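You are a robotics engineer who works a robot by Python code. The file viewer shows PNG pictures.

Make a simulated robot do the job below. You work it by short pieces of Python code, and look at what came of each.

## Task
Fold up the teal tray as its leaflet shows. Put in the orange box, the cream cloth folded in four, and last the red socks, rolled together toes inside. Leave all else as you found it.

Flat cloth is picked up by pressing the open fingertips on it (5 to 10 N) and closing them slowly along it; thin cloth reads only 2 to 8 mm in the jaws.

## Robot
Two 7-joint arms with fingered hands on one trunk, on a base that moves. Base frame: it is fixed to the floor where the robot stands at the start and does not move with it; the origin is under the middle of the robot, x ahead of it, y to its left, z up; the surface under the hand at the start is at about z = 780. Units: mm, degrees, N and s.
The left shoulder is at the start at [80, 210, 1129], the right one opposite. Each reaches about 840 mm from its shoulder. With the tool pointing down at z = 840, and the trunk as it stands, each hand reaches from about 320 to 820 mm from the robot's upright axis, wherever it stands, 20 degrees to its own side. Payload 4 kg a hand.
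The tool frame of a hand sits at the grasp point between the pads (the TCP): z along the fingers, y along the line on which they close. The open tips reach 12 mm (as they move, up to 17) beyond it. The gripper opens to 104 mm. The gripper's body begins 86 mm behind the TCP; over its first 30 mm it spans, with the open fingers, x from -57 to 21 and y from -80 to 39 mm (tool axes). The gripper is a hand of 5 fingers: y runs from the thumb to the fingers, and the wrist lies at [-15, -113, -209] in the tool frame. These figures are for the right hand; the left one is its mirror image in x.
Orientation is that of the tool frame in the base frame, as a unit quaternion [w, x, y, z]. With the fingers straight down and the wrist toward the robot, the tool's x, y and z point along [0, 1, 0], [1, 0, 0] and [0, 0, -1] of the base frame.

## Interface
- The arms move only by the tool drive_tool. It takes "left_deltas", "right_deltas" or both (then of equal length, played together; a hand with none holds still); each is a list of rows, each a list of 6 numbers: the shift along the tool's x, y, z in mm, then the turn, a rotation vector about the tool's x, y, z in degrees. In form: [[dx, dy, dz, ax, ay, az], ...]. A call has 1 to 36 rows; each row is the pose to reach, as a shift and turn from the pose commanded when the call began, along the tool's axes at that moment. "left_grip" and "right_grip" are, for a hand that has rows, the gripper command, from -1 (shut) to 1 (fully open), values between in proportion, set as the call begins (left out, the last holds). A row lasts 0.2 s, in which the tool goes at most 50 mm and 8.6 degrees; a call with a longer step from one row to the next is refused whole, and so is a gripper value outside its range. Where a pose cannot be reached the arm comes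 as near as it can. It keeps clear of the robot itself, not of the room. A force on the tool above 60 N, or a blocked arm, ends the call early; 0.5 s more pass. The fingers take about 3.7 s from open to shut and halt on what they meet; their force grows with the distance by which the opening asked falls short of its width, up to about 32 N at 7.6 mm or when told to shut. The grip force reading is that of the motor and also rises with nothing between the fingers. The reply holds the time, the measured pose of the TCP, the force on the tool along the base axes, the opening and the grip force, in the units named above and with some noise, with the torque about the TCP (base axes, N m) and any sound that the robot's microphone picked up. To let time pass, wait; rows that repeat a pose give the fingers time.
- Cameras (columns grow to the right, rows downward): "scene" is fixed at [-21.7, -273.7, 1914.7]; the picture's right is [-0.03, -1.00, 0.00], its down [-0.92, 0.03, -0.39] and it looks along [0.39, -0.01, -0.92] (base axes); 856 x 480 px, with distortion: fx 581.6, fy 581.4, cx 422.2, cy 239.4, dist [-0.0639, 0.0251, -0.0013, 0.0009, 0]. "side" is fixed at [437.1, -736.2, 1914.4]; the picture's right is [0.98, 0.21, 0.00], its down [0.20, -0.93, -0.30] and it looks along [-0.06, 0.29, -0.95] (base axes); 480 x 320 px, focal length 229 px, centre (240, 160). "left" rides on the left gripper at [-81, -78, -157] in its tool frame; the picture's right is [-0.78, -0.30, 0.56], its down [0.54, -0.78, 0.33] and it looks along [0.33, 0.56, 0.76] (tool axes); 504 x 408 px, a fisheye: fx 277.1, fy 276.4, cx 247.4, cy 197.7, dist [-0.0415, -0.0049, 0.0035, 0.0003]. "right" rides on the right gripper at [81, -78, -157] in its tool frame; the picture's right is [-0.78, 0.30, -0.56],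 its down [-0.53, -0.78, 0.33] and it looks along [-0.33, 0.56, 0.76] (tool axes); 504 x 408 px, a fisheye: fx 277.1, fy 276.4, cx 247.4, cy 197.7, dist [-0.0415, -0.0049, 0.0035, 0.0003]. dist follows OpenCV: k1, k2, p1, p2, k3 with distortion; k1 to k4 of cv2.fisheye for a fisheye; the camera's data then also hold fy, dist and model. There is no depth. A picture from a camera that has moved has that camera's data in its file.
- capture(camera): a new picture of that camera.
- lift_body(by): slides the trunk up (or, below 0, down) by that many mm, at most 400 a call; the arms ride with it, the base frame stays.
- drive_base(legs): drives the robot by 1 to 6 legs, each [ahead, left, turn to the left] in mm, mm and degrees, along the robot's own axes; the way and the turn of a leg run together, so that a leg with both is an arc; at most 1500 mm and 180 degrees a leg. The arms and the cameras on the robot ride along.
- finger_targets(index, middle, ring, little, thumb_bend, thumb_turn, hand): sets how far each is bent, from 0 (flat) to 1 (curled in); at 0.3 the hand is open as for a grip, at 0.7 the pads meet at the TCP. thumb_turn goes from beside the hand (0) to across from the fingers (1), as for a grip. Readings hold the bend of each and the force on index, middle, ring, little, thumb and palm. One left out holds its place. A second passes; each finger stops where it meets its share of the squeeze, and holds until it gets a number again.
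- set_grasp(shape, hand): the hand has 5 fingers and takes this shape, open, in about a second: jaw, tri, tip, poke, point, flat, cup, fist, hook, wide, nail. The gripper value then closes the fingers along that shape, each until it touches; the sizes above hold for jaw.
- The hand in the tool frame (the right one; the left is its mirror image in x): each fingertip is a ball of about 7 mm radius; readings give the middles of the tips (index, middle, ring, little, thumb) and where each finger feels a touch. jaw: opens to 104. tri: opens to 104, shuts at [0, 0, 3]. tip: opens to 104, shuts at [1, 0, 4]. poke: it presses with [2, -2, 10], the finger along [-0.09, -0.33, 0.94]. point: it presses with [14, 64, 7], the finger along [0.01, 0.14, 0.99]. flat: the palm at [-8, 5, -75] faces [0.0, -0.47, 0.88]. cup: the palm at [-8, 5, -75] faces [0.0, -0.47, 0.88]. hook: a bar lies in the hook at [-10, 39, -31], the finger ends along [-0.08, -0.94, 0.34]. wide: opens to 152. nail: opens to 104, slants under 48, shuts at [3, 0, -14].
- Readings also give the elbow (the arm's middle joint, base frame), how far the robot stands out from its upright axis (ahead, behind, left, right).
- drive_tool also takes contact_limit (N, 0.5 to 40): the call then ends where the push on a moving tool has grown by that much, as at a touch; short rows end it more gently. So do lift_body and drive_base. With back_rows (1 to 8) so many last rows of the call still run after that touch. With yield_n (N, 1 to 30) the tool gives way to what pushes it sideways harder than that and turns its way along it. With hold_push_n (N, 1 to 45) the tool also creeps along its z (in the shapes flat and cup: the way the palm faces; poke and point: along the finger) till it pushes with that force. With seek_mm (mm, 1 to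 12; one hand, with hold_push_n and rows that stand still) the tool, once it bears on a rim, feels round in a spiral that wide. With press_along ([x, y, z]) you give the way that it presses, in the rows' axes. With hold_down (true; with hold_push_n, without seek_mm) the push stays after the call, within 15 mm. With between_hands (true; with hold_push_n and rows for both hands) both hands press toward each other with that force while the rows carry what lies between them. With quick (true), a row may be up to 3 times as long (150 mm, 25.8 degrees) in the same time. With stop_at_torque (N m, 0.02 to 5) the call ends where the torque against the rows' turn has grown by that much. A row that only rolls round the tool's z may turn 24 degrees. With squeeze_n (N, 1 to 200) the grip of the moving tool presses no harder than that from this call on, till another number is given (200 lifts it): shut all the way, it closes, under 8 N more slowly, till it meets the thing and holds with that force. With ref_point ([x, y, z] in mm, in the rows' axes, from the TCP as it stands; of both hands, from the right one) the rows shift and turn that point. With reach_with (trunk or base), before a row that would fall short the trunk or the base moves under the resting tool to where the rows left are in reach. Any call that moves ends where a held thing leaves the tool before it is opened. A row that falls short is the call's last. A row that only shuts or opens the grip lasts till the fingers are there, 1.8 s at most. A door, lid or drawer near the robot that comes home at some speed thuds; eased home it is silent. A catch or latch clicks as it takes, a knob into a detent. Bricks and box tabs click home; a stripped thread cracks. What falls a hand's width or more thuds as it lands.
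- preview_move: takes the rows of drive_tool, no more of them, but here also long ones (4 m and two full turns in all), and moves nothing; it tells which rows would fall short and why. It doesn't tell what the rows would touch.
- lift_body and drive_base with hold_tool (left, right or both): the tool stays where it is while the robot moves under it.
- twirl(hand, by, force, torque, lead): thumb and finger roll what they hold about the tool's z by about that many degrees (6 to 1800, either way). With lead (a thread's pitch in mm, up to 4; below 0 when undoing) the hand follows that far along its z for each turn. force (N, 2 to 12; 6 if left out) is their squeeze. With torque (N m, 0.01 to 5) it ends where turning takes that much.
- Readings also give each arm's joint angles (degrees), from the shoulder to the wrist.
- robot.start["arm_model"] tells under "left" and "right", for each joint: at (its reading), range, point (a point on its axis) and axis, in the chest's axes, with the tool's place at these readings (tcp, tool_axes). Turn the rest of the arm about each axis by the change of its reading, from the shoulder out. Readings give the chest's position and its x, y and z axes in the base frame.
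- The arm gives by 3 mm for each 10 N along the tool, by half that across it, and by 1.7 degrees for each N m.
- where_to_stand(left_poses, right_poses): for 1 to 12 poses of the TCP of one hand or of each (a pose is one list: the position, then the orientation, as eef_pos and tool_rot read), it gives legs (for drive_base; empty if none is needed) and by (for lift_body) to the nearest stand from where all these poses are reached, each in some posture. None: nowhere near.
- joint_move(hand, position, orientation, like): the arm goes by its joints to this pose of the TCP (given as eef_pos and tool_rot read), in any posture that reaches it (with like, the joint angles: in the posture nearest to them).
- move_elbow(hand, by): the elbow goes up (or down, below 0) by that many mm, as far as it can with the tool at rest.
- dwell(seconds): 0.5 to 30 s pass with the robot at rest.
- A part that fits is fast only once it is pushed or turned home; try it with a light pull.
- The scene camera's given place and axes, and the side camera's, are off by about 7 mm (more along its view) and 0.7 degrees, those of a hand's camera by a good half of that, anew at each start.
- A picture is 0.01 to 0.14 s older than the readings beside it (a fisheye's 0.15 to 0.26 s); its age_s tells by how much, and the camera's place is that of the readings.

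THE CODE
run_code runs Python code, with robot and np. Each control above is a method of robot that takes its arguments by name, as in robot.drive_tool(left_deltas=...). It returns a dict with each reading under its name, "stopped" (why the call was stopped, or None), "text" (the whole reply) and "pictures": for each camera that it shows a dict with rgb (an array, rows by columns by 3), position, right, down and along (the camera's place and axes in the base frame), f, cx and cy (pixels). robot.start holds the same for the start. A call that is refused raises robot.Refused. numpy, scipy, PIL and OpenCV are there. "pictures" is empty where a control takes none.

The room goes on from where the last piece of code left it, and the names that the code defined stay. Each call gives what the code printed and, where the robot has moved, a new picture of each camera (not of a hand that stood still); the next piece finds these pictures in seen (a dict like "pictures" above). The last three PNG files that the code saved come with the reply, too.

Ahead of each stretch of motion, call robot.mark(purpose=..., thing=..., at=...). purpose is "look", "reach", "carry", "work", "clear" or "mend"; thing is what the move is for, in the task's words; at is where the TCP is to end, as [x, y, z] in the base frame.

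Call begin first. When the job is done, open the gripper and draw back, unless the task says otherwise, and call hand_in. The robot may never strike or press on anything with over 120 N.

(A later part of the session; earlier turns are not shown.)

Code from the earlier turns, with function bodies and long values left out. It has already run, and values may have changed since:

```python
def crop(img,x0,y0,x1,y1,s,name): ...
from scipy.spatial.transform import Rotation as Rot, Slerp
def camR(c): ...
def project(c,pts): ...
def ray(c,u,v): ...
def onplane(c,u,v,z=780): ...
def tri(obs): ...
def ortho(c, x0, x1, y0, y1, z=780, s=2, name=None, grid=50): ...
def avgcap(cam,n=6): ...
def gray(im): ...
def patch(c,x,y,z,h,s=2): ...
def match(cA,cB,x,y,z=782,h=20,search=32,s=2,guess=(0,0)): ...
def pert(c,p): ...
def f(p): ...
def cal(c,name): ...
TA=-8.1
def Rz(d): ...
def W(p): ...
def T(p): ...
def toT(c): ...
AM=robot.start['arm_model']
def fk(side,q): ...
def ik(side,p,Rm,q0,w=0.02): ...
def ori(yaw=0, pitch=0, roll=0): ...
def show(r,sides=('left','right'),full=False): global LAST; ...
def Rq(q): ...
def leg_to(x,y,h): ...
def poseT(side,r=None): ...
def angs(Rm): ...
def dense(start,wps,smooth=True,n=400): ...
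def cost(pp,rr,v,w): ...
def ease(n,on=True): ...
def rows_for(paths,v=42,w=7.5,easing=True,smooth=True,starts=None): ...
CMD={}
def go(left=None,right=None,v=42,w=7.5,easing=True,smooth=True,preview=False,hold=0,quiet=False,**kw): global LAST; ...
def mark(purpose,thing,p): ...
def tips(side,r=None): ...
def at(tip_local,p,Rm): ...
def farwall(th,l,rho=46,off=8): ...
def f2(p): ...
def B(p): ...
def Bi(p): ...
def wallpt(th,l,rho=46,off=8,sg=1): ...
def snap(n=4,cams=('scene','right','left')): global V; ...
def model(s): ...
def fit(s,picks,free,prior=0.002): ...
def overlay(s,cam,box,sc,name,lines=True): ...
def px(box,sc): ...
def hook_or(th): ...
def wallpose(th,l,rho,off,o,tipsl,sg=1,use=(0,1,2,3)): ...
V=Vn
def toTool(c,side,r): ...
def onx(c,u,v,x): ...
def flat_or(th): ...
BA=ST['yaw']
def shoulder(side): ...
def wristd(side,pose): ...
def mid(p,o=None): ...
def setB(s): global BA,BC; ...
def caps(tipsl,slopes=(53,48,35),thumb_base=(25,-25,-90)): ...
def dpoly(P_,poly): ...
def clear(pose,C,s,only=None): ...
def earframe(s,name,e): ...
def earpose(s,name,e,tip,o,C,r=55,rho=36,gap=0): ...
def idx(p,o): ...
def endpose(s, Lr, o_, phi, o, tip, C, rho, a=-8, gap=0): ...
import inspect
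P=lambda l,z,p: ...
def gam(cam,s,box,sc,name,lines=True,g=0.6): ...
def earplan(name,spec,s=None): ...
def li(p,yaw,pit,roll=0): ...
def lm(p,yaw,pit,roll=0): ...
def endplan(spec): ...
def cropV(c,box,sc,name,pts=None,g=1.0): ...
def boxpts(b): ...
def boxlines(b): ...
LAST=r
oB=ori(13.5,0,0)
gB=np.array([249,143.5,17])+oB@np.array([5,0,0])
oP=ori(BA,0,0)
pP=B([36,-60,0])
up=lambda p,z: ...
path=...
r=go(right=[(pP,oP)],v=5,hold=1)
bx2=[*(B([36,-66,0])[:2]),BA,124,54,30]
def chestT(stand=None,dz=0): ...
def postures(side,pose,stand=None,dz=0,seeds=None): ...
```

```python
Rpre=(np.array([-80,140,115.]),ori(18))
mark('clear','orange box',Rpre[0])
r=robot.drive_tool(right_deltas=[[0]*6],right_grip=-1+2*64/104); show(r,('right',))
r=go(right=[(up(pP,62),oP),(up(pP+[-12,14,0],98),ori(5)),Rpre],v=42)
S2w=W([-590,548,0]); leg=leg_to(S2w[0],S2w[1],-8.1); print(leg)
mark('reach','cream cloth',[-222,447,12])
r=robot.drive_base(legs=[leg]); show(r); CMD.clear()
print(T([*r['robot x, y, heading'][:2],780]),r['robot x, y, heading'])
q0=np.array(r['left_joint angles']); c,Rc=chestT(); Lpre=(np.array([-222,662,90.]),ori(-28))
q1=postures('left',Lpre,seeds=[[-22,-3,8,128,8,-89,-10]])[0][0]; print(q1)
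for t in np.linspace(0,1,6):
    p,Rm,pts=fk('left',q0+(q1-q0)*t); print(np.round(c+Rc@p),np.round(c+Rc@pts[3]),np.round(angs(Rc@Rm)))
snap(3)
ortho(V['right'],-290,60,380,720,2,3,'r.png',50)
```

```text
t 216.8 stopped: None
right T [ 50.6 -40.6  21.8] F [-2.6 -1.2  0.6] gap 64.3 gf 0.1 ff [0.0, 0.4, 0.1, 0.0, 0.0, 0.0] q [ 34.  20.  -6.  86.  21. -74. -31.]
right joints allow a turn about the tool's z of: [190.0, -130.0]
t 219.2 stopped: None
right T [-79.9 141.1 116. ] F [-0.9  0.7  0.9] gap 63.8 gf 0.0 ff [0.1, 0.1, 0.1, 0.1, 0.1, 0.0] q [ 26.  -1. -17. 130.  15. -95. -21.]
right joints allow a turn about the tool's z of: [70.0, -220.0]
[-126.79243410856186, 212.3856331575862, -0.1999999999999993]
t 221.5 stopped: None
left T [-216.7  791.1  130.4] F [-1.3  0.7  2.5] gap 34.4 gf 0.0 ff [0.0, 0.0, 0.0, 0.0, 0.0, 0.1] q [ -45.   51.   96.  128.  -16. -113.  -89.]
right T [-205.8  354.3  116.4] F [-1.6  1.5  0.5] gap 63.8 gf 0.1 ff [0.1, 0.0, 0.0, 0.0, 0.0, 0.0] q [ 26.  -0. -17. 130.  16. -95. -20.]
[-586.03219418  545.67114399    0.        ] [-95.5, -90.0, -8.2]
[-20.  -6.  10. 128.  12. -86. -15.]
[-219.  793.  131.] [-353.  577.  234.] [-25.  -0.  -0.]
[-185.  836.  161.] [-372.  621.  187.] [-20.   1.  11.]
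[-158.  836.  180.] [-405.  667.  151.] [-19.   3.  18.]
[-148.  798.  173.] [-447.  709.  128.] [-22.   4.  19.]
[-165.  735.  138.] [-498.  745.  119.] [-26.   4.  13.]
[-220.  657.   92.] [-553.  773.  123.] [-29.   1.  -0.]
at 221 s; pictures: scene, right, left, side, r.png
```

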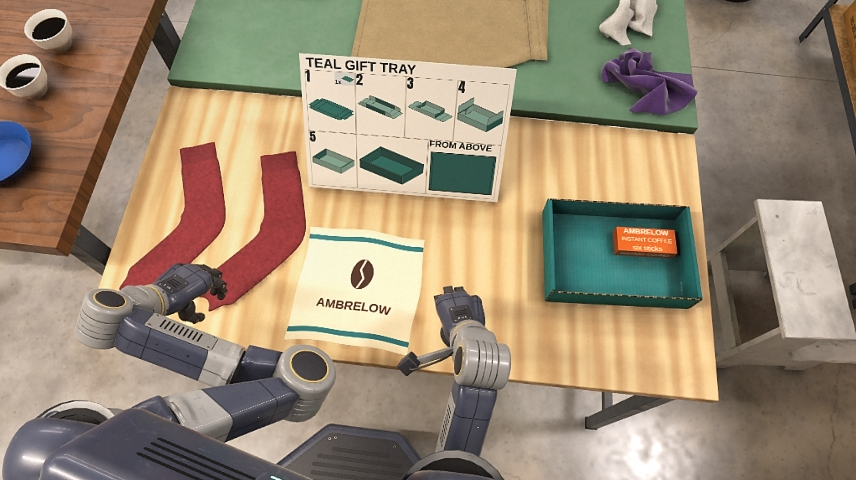

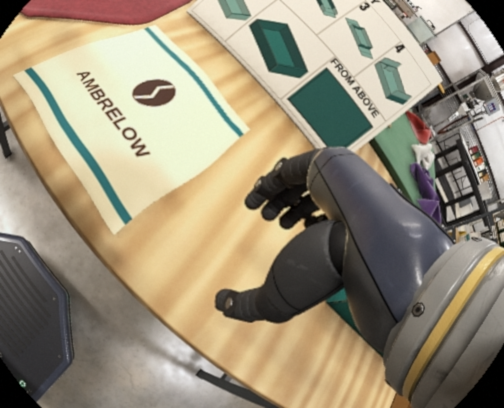

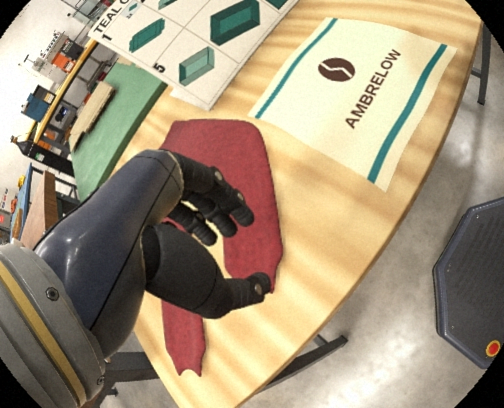

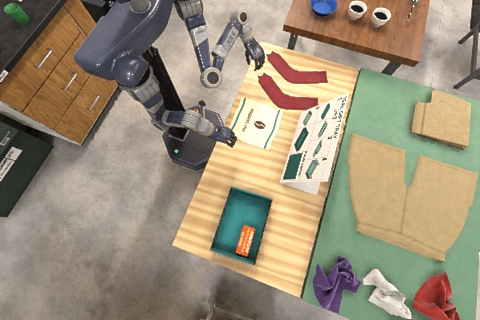

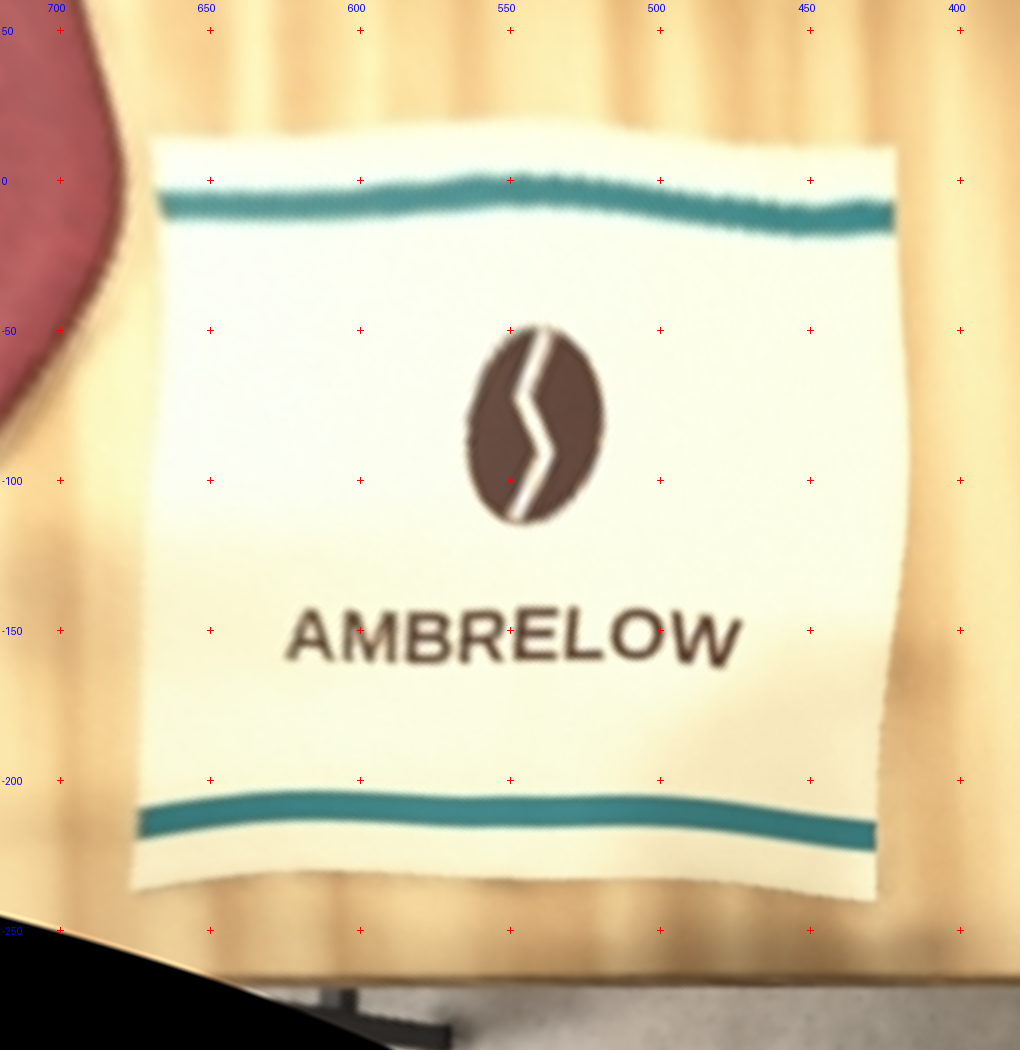

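```python
def quat(Rm):
    x,y,z,w=Rot.from_matrix(Rz(TA)@Rm).as_quat(); return [float(w),float(x),float(y),float(z)]
G=lambda g: -1+2*g/104
oR1=ori(12,1); oL1=ori(-12,1); pR1=np.array([-212.5,451,17.]); pL1=np.array([-208,652,17.])
Lpre=(up(pL1+[0,12,0],85),ori(-14,1))
q1=postures('left',Lpre,seeds=[[-22,-3,8,128,8,-89,-10]])[0][0]
mark('reach','cream cloth',pL1)
r=robot.joint_move(hand='left',position=[float(x) for x in W(Lpre[0])],orientation=quat(Lpre[1]),like=[float(x) for x in q1]); show(r,('left',)); CMD.clear()
pR=[(up(pR1+[0,-12,0],70),oR1),(pR1,oR1)]; pL=[(pL1,oL1)]
r=go(left=pL,right=pR,preview=True)
if 'every row' in r['text']:
    r=go(left=pL,right=pR,v=30,left_grip=G(30),right_grip=G(30),hold=1)
    print(np.round(tips('right'),1)); print(np.round(tips('left'),1))
    snap(2)
    cropV(V['right'],(130,100,400,370),4,'r.png'); cropV(V['left'],(104,100,374,370),4,'l.png')
```

```text
t 224.9 stopped: None
left T [-208.1  663.7   84.8] F [2.2 0.7 4.4] gap 34.4 gf 0.2 ff [0.1, 0.0, 0.0, 0.0, 0.0, 0.1] q [-23.  -8.   7. 128.  -1. -82.   2.]
5 rows; every row is in reach
left fingertips at the last pose, as now bent (base frame): [[315.0, -52.0, 794.0], [321.0, -36.0, 794.0], [327.0, -20.0, 798.0], [334.0, -8.0, 810.0], [269.0, -29.0, 794.0]]
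right fingertips at the last pose, as now bent (base frame): [[300.0, -227.0, 794.0], [301.0, -244.0, 794.0], [302.0, -260.0, 798.0], [306.0, -275.0, 810.0], [221.0, -239.0, 793.0]]
t 227.4 stopped: None
left T [-208.6  652.1   17.1] F [-1.2  0.   3.6] gap 30.6 gf 0.0 ff [0.0, 0.0, 0.0, 0.0, 0.0, 0.2] q [-24. -14.   4. 118.  -5. -66.   9.]
right T [-212.3  451.2   16.8] F [-1.5  0.4  0.5] gap 29.2 gf 0.0 ff [0.0, 0.1, 0.1, 0.0, 0.0, 0.1] q [ 12. -16. -29. 118.  -9. -65.   1.]
left joints allow a turn about the tool's z of: [100.0, -80.0]
right joints allow a turn about the tool's z of: [70.0, -240.0]
[[-191.7  460.9   13.9]
 [-188.9  445.4   14.5]
 [-183.9  429.7   17.4]
 [-179.3  415.7   29.3]
 [-233.8  446.    13.2]]
[[-188.8  641.8   13.7]
 [-184.4  658.7   13.5]
 [-180.5  675.1   17.4]
 [-176.   687.8   29.5]
 [-231.2  657.    12.9]]
at 227 s; pictures: scene, right, left, side, r.png, l.png
```

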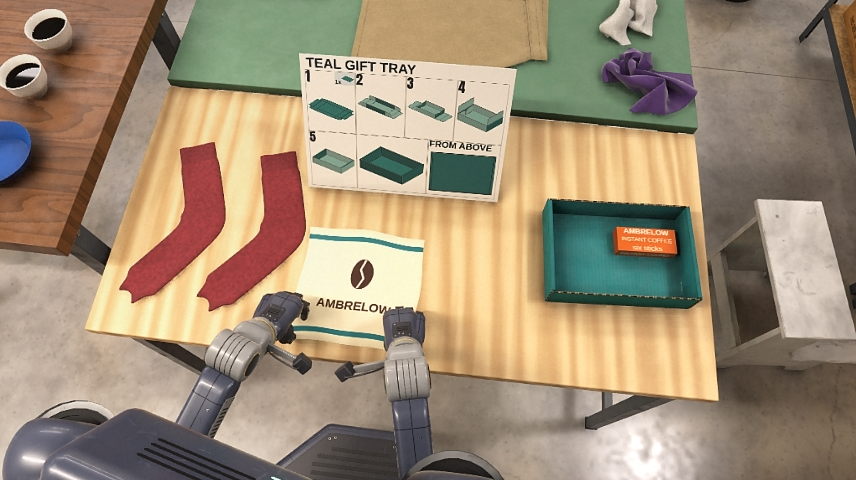

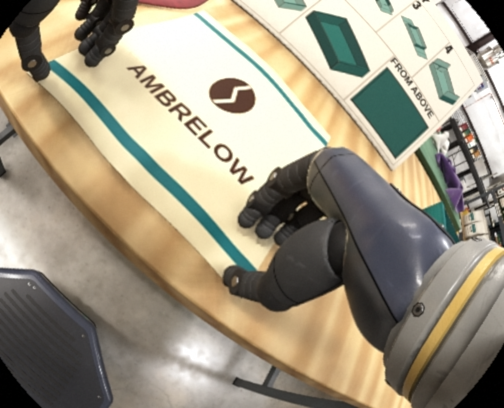

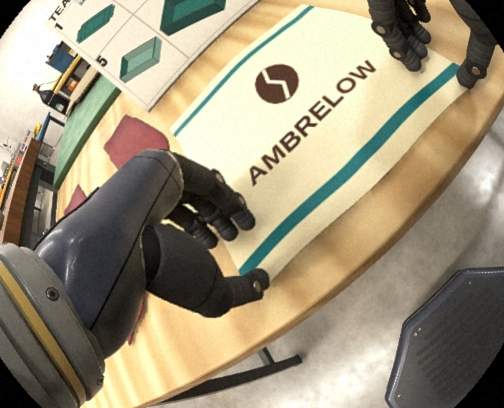

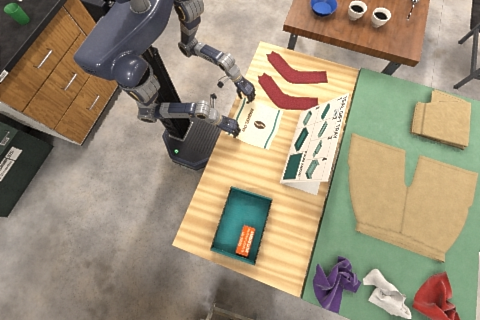

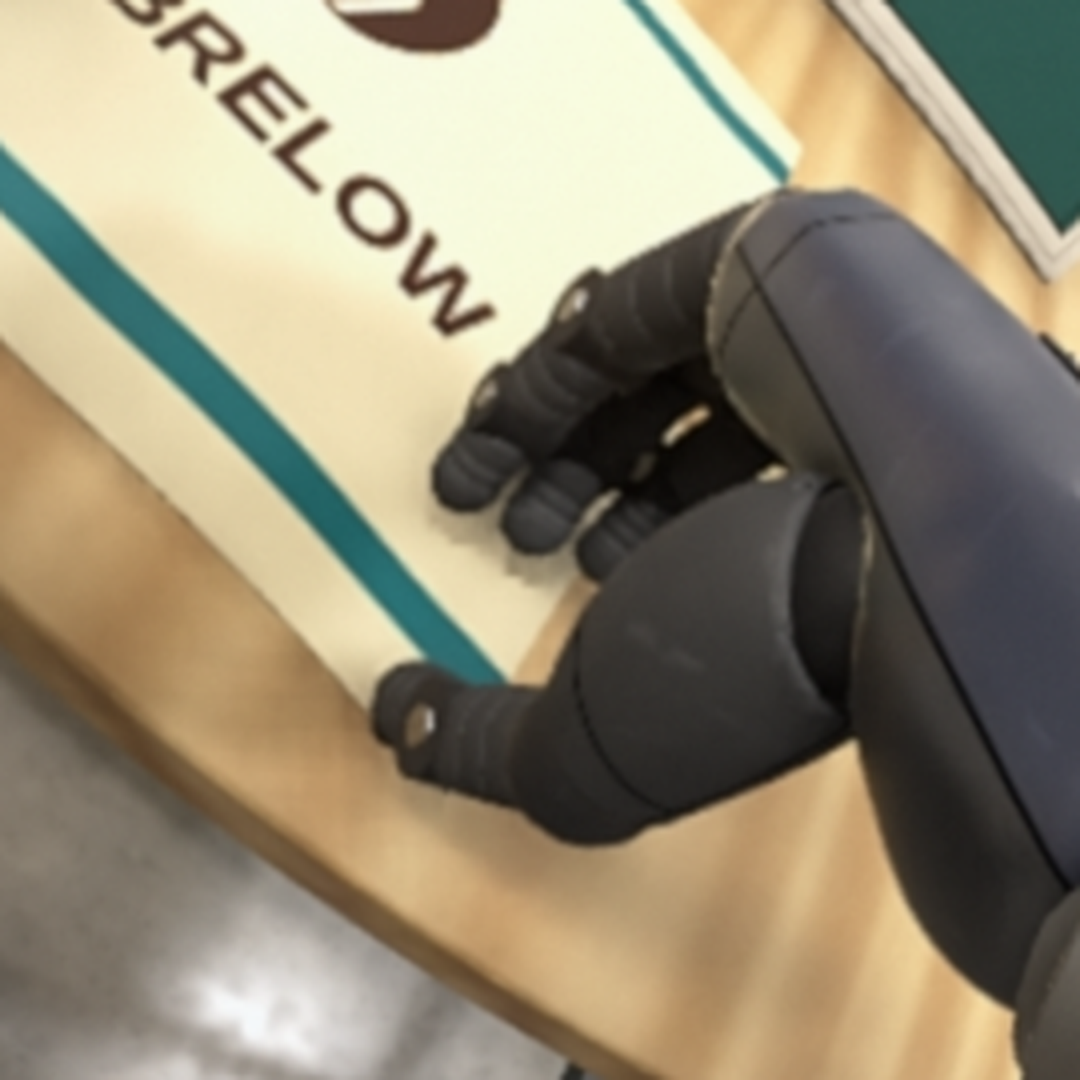

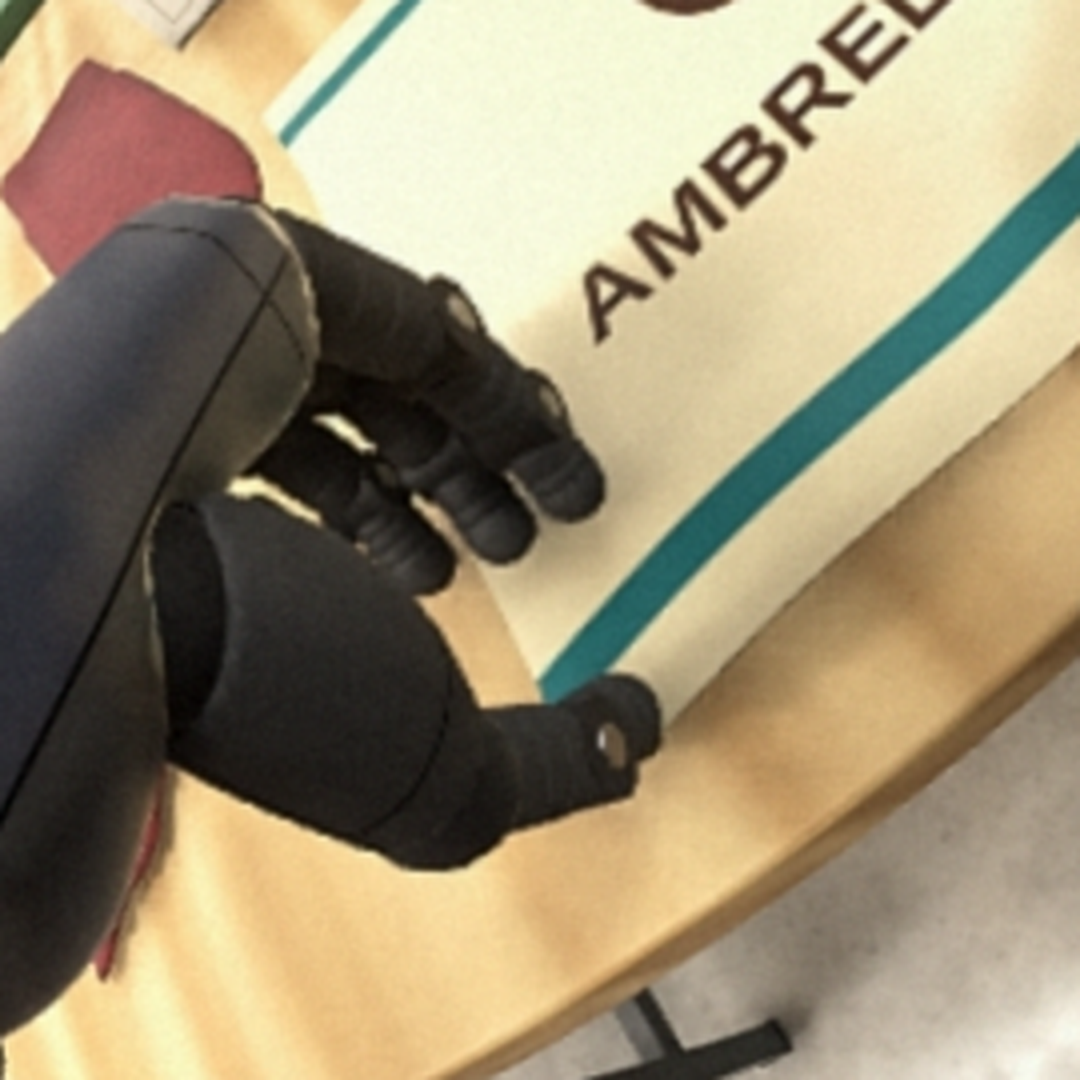

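```python
Z=lambda n:[[0]*6]*n
mark('work','cream cloth: pinch near corners',up(pR1,11))
r=robot.drive_tool(left_deltas=Z(5),right_deltas=Z(5),hold_push_n=8); show(r)
print(np.round(tips('right'),1)); print(np.round(tips('left'),1))
r=robot.drive_tool(left_deltas=Z(8),right_deltas=Z(8),hold_push_n=8,left_grip=-1,right_grip=-1,squeeze_n=20); show(r); CMD.clear()
print(np.round(tips('right'),1)); print(np.round(tips('left'),1))
snap(2)
cropV(V['right'],(130,100,400,370),4,'r.png'); cropV(V['left'],(104,100,374,370),4,'l.png')
```

```text
t 228.7 stopped: None
left T [-208.8  652.3   12.5] F [-0.4 -0.5  2. ] gap 30.8 gf 0.1 ff [0.1, 0.1, 0.0, 0.0, 0.0, 0.0] q [-24. -14.   4. 117.  -5. -65.   9.]
right T [-211.8  451.6   13.2] F [-3.2  0.9  8.8] gap 29.8 gf 0.0 ff [0.1, 0.0, 0.0, 0.0, 0.1, 0.0] q [ 12. -16. -28. 117.  -9. -64.   1.]
left joints allow a turn about the tool's z of: [100.0, -80.0]
right joints allow a turn about the tool's z of: [70.0, -240.0]
[[-191.2  461.3   10.3]
 [-188.4  445.7   10.9]
 [-183.4  430.    13.8]
 [-178.8  416.1   25.7]
 [-234.6  446.8   10.2]]
[[-189.1  641.9    9.1]
 [-184.6  658.9    8.9]
 [-180.7  675.2   12.8]
 [-176.2  687.9   24.9]
 [-231.4  657.2    8.3]]
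t 232.1 stopped: None
left T [-208.1  650.8   11.1] F [ 0.9 -0.6  7.6] gap 0.0 gf 20.6 ff [0.0, 0.0, 0.0, 0.0, 0.1, 0.1] q [-24. -14.   4. 117.  -5. -64.  10.]
right T [-212.3  452.2   12.8] F [-3.   1.6  6.5] gap 0.0 gf 20.2 ff [0.0, 0.0, 0.0, 0.1, 0.1, 0.0] q [ 12. -17. -28. 117.  -9. -64.   1.]
left joints allow a turn about the tool's z of: [100.0, -80.0]
right joints allow a turn about the tool's z of: [70.0, -240.0]
[[-212.6  459.3    8.9]
 [-205.4  442.7    9.2]
 [-206.6  426.    12.8]
 [-202.6  411.5   24.8]
 [-216.   451.1    9.8]]
[[-208.7  643.8    7.6]
 [-207.3  662.1    8.9]
 [-203.3  679.     9.7]
 [-198.5  691.9   22.7]
 [-210.7  651.8    9.4]]
at 232 s; pictures: scene, right, left, side, r.png, l.png
```

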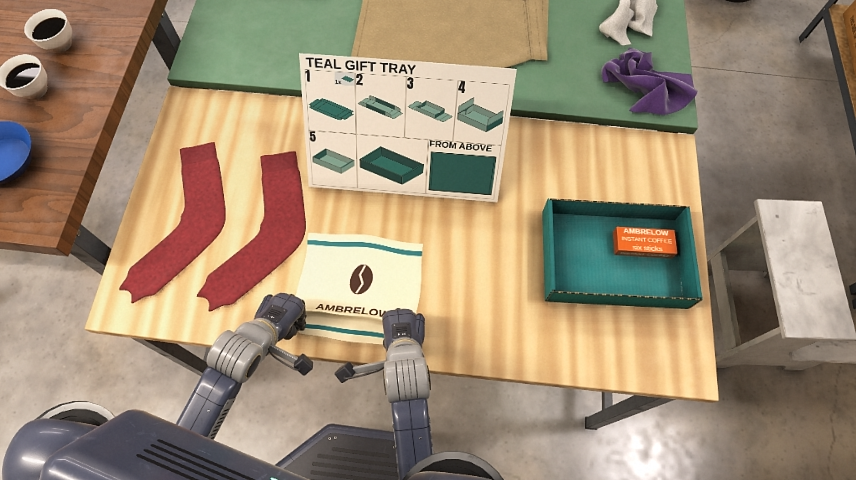

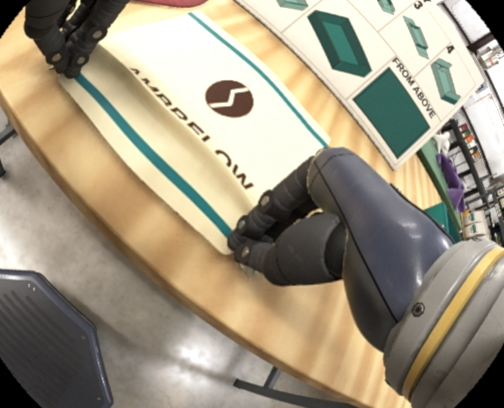

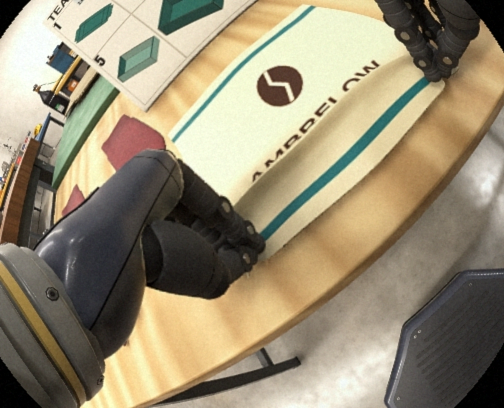

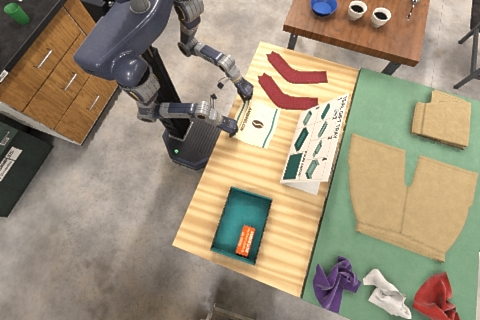

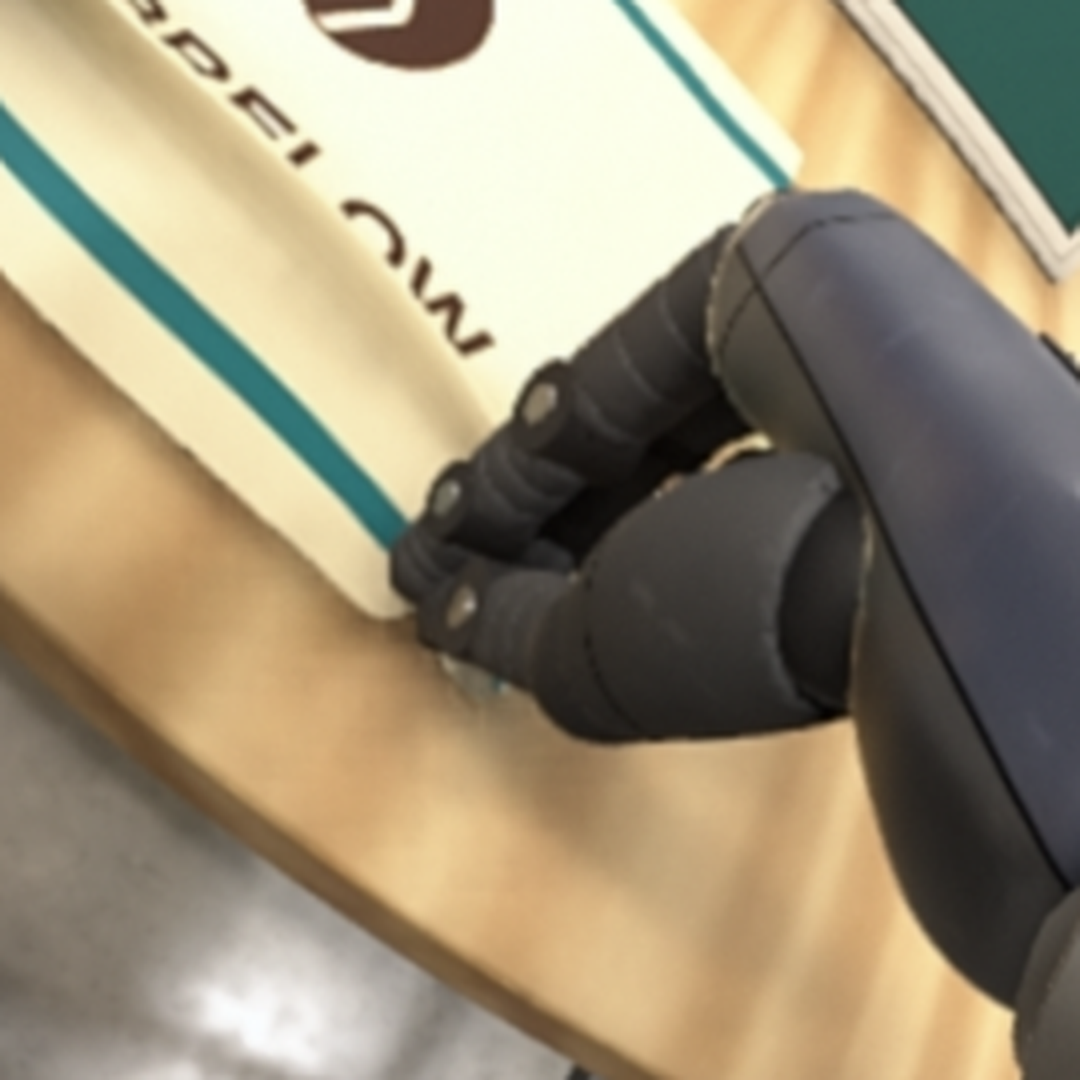

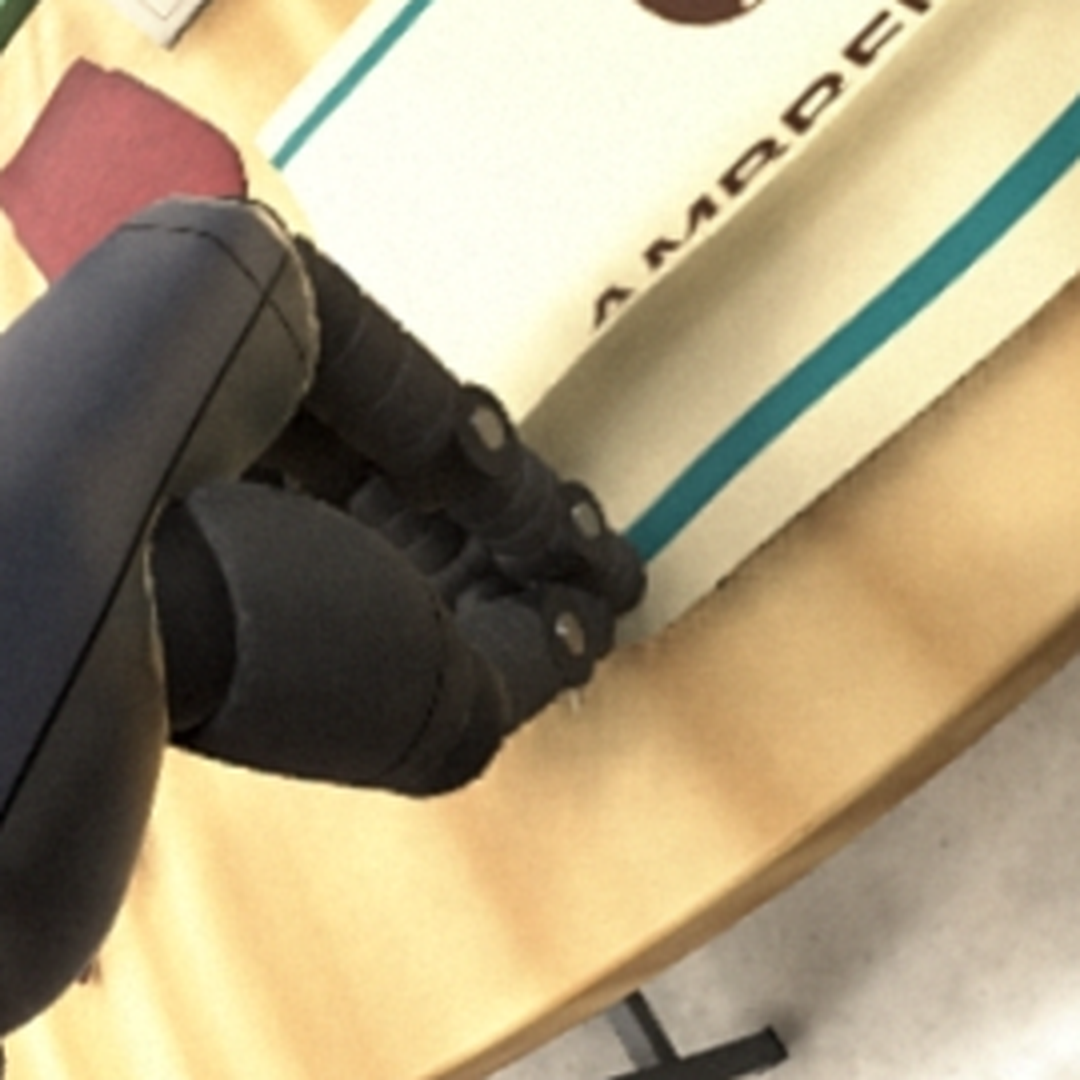

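```python
pr_,Rr_=poseT('right'); pl_,Rl_=poseT('left')
mark('carry','cream cloth: first fold',[-10,451,16])
r=go(left=[(np.array([-204,652,42.]),oL1)],right=[(np.array([-208,451,42.]),oR1)],v=12,hold=1)
print(np.round(tips('right'),1)); print(np.round(tips('left'),1))
snap(2)
cropV(V['right'],(0,0,400,370),3,'r.png'); cropV(V['left'],(104,0,504,370),3,'l.png')
```

```text
t 233.5 stopped: None
left T [-204.7  653.3   38.8] F [-0.8 -0.3  1.1] gap 0.0 gf 20.1 ff [0.0, 0.1, 0.0, 0.0, 0.1, 0.1] q [-24. -12.   4. 120.  -4. -71.   8.]
right T [-207.5  450.5   39.1] F [-0.2  0.7  1.9] gap 0.0 gf 2.9 ff [0.1, 0.0, 0.0, 0.0, 0.0, 0.1] q [ 12. -13. -30. 120.  -8. -71.   3.]
left joints allow a turn about the tool's z of: [90.0, -70.0]
right joints allow a turn about the tool's z of: [60.0, -240.0]
[[-206.2  457.6   34.9]
 [-201.1  440.7   34.9]
 [-198.2  424.6   38.9]
 [-194.3  410.    50.9]
 [-209.3  448.3   36.8]]
[[-205.3  646.3   35.2]
 [-204.   664.6   36.6]
 [-200.   681.5   37.5]
 [-195.1  694.4   50.5]
 [-207.3  654.3   37.2]]
at 234 s; pictures: scene, right, left, side, r.png, l.png
```

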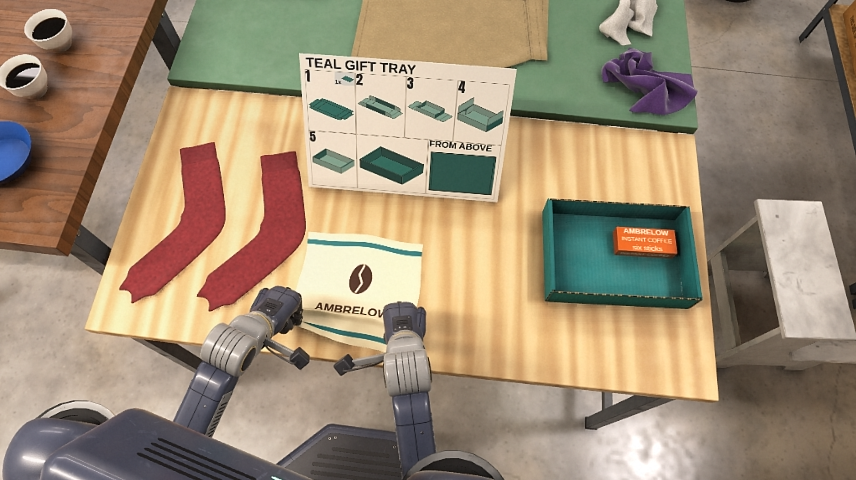

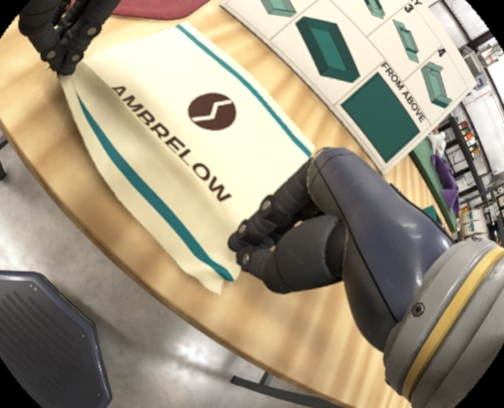

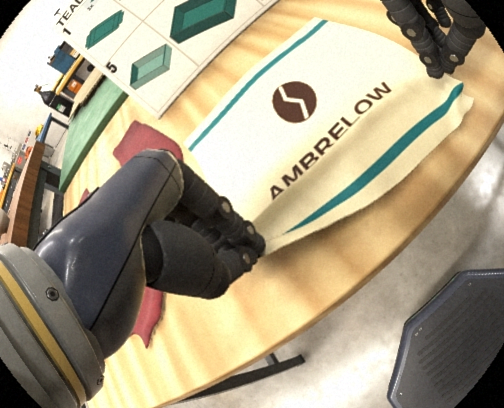

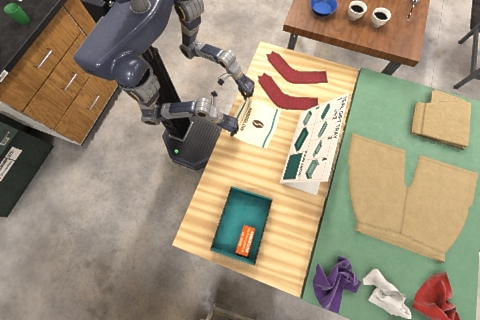

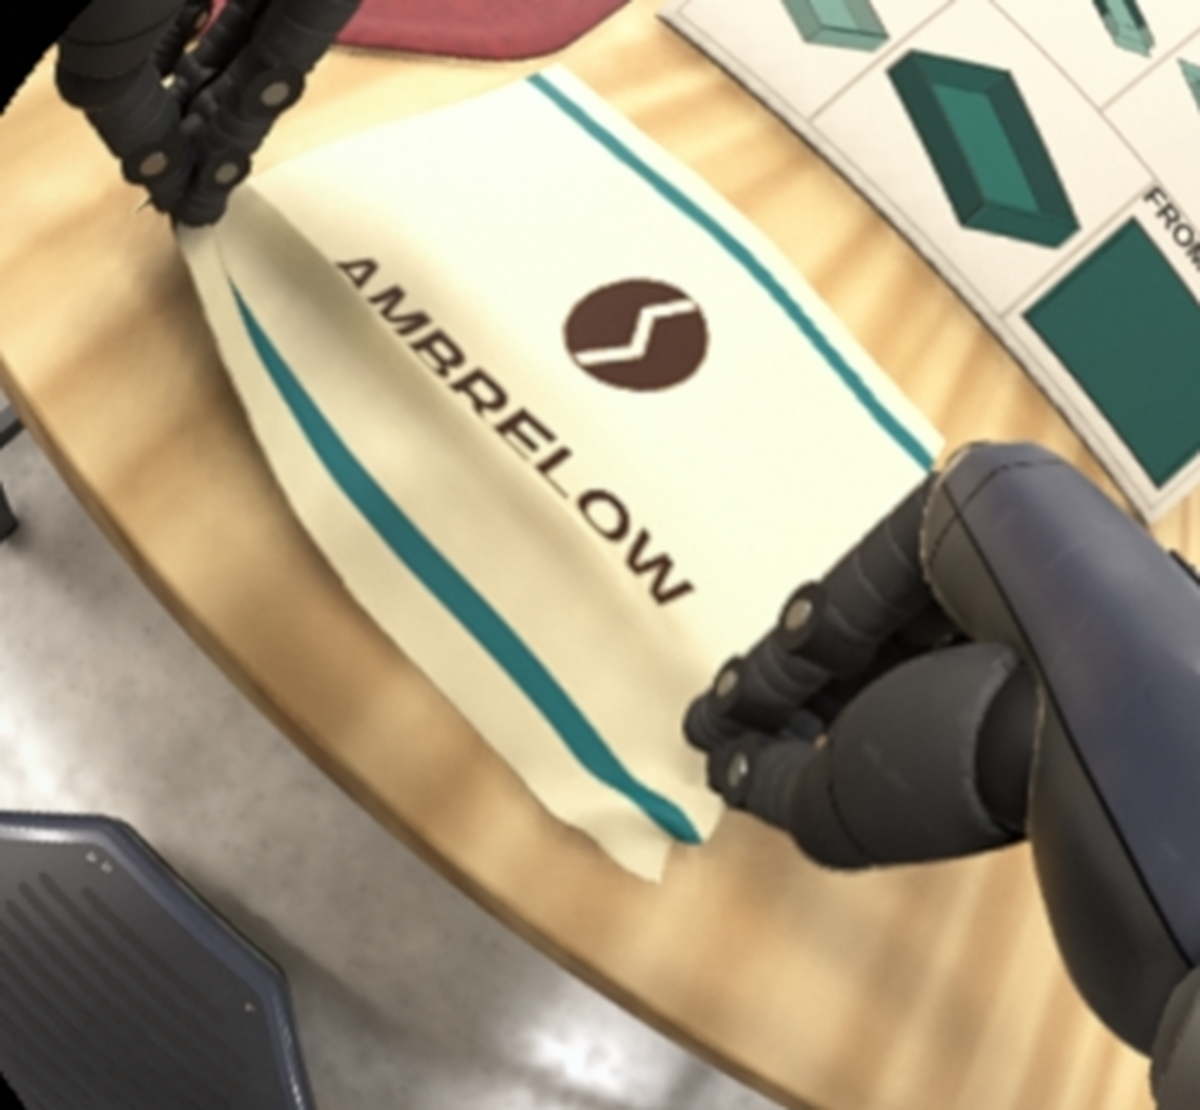

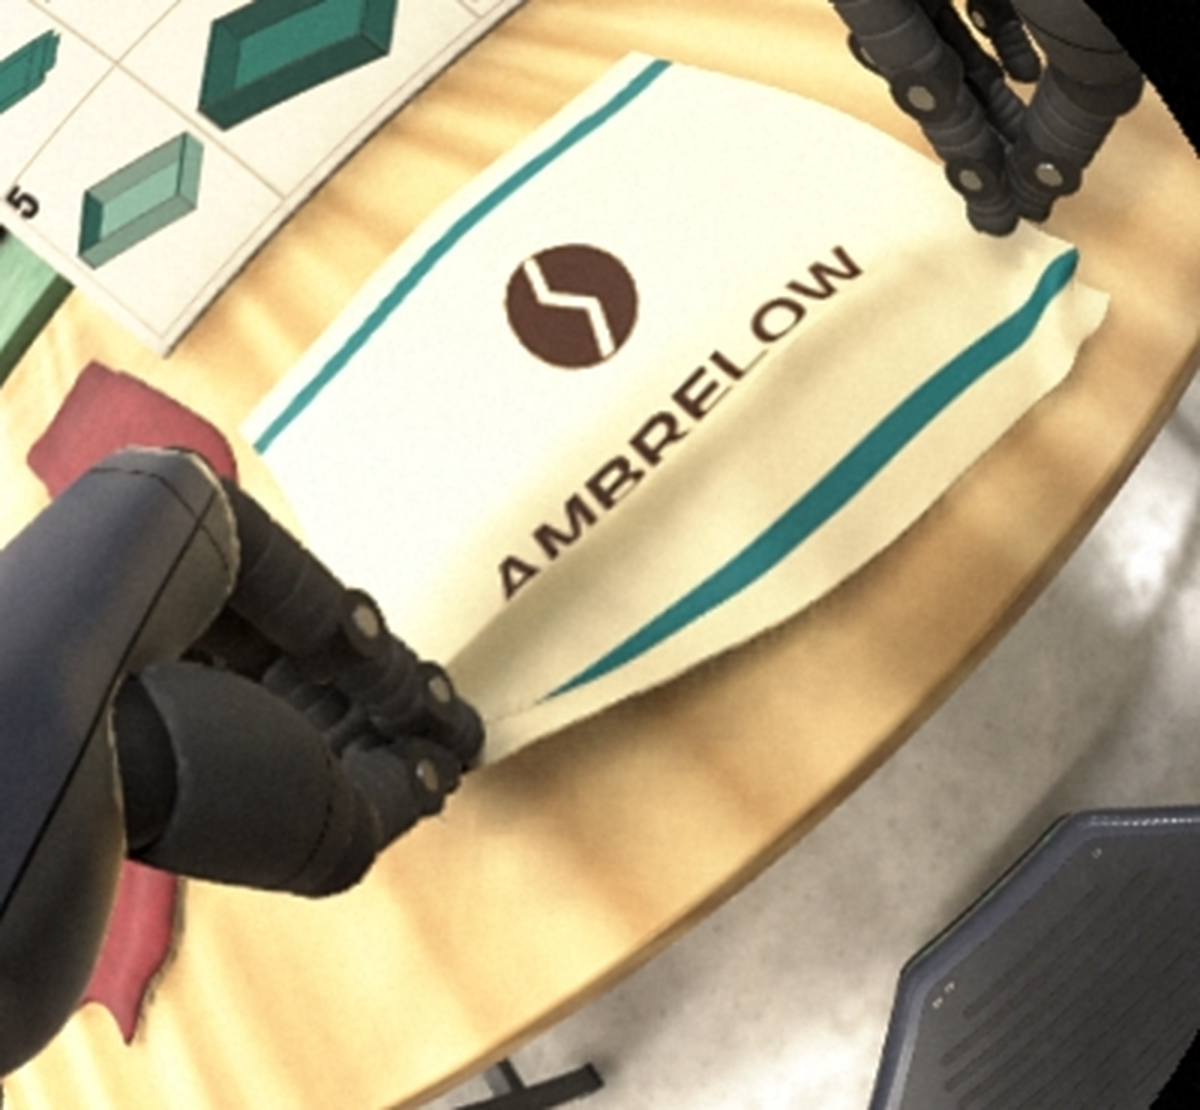

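```python
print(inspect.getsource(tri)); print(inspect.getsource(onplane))
pr=px((0,0,400,370),3); pl=px((104,0,504,370),3)
for n,a_,b_ in[('NR',(662,882),(1108,295)),('stripeR',(700,840),(1076,252)),('kink',(562,818),(1075,365)),('FL',(556,64),(243,428)),('FR',(942,440),(634,52))]:
    print(n,tri([(V['right'],pr(*a_)),(V['left'],pl(*b_))]) if False else None,np.round(onplane(V['right'],pr(*a_),3),1),np.round(onplane(V['left'],pl(*b_),3),1))
ortho(V['right'],-290,60,380,720,3,3,'r.png',50)
```

```text
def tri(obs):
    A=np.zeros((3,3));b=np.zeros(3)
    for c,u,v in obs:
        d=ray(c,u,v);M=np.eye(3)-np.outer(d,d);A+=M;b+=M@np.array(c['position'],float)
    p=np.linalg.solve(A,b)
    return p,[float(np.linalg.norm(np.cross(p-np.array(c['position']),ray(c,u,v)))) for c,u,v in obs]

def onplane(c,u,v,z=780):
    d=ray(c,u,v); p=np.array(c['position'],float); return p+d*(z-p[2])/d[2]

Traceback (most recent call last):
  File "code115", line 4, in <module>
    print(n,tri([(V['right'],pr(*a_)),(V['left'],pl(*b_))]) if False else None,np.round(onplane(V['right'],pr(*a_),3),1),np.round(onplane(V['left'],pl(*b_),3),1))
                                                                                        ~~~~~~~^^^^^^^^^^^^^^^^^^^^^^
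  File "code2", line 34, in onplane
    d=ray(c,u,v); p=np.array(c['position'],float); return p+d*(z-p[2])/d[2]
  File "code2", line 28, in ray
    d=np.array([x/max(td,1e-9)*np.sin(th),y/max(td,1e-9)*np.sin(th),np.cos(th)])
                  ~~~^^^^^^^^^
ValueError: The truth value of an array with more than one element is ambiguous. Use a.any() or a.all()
at 234 s; pictures: none, as the robot has not moved
```

```python
for n,a_,b_ in[('NR',(662,882),(1108,295)),('stripeR',(700,840),(1076,252)),('kink',(562,818),(1075,365)),('FL',(556,64),(243,428)),('FR',(942,440),(634,52))]:
    p,e=tri([(V['right'],*pr(*a_)),(V['left'],*pl(*b_))]); print(n,np.round(p,1),np.round(e,1))
ortho(V['right'],-290,60,380,720,3,3,'r.png',50)
```

```text
NR [-230.9  430.    -4.8] [0.3 0.3]
stripeR [-219.2  432.     7. ] [0.5 0.5]
kink [-237.9  465.4    3.5] [0.7 0.7]
FL [  3.1 671.3  -0.4] [0.5 0.5]
FR [  2.9 423.2   0.1] [0.4 0.4]
at 234 s; pictures: r.png
```

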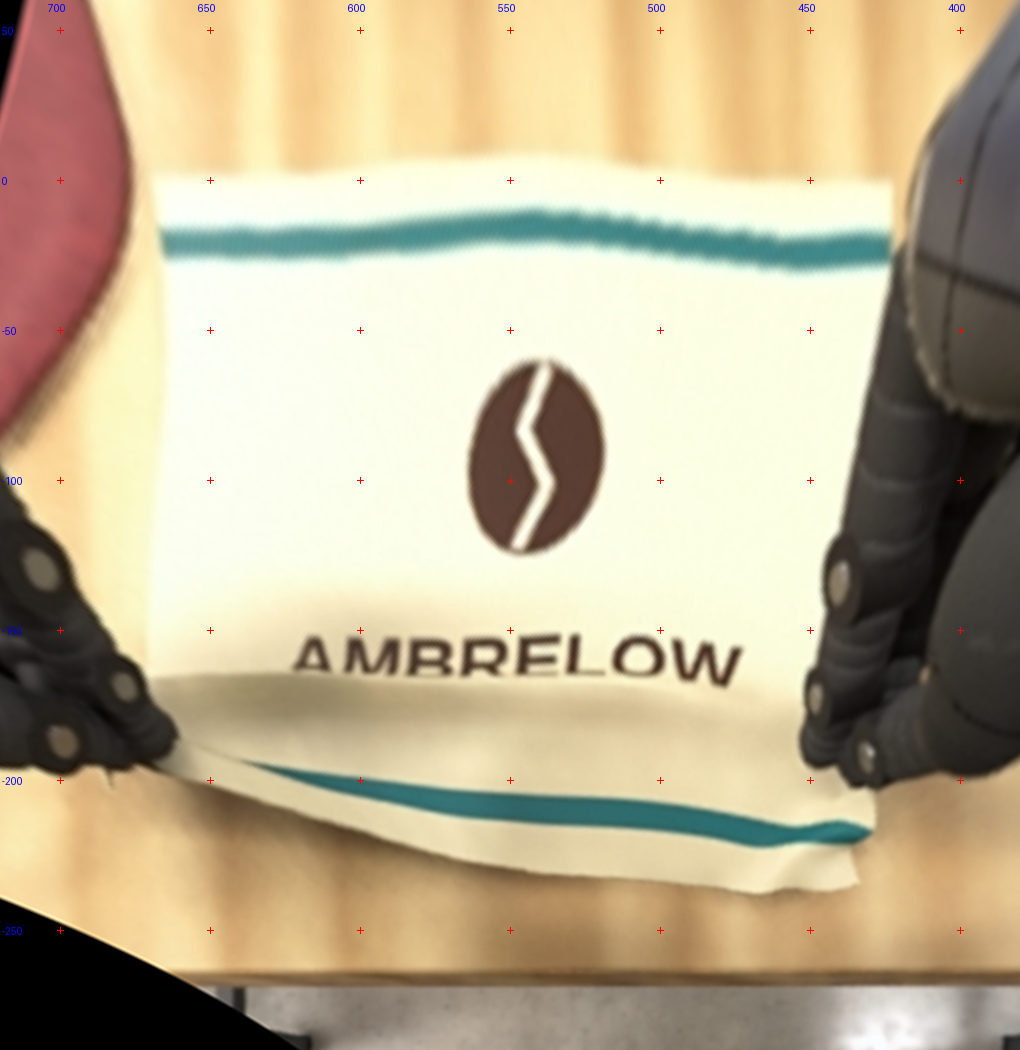

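```python
pR2=np.array([-208.5,454,15.])
mark('mend','cream cloth: near right corner',pR2)
r=robot.drive_tool(right_deltas=Z(1),right_grip=G(38)); LAST=r
r=go(right=[(pR2,oR1)],v=14)
r=robot.drive_tool(right_deltas=Z(5),hold_push_n=11); show(r,('right',))
print(np.round(tips('right'),1))
r=robot.drive_tool(right_deltas=Z(10),hold_push_n=11,right_grip=-1,squeeze_n=7); show(r); CMD.pop('right',None)
print(np.round(tips('right'),1))
snap(2)
cropV(V['right'],(130,100,400,370),4,'r.png'); cropV(V['left'],(380,0,504,130),8,'l.png')
```

```text
t 236.4 stopped: None
right T [-208.3  453.4   12.7] F [-2.3  1.5  1.6] gap 38.2 gf 0.1 ff [0.0, 0.0, 0.0, 0.0, 0.0, 0.0] q [ 12. -15. -29. 116.  -9. -65.   3.]
right joints allow a turn about the tool's z of: [70.0, -240.0]
t 237.8 stopped: None
right T [-208.4  453.8   12.7] F [-2.9  2.6 11.1] gap 37.6 gf 0.1 ff [0.0, 0.0, 0.0, 0.1, 0.0, 0.1] q [ 12. -15. -29. 116.  -9. -65.   3.]
right joints allow a turn about the tool's z of: [70.0, -240.0]
[[-183.9  465.6    8.7]
 [-181.2  447.5    9. ]
 [-176.9  432.5   12.7]
 [-171.7  418.    24.5]
 [-234.4  448.1    9.2]]
t 241.6 stopped: None
left T [-205.6  653.3   39. ] F [ 0.5 -0.4  2.2] gap 0.0 gf 20.2 ff [0.0, 0.0, 0.1, 0.1, 0.0, 0.0] q [-24. -12.   4. 120.  -4. -71.   8.]
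right T [-208.3  454.    12.1] F [-4.3  1.6 11.1] gap 0.0 gf 6.7 ff [0.0, 0.1, 0.1, 0.0, 0.2, 0.0] q [ 12. -15. -29. 116.  -9. -65.   3.]
right joints allow a turn about the tool's z of: [70.0, -240.0]
[[-211.5  458.6    8.9]
 [-207.7  442.7    7.5]
 [-203.   428.3   12.3]
 [-198.4  413.1   23.8]
 [-224.   450.     9.3]]
at 242 s; pictures: scene, right, side, r.png, l.png
```

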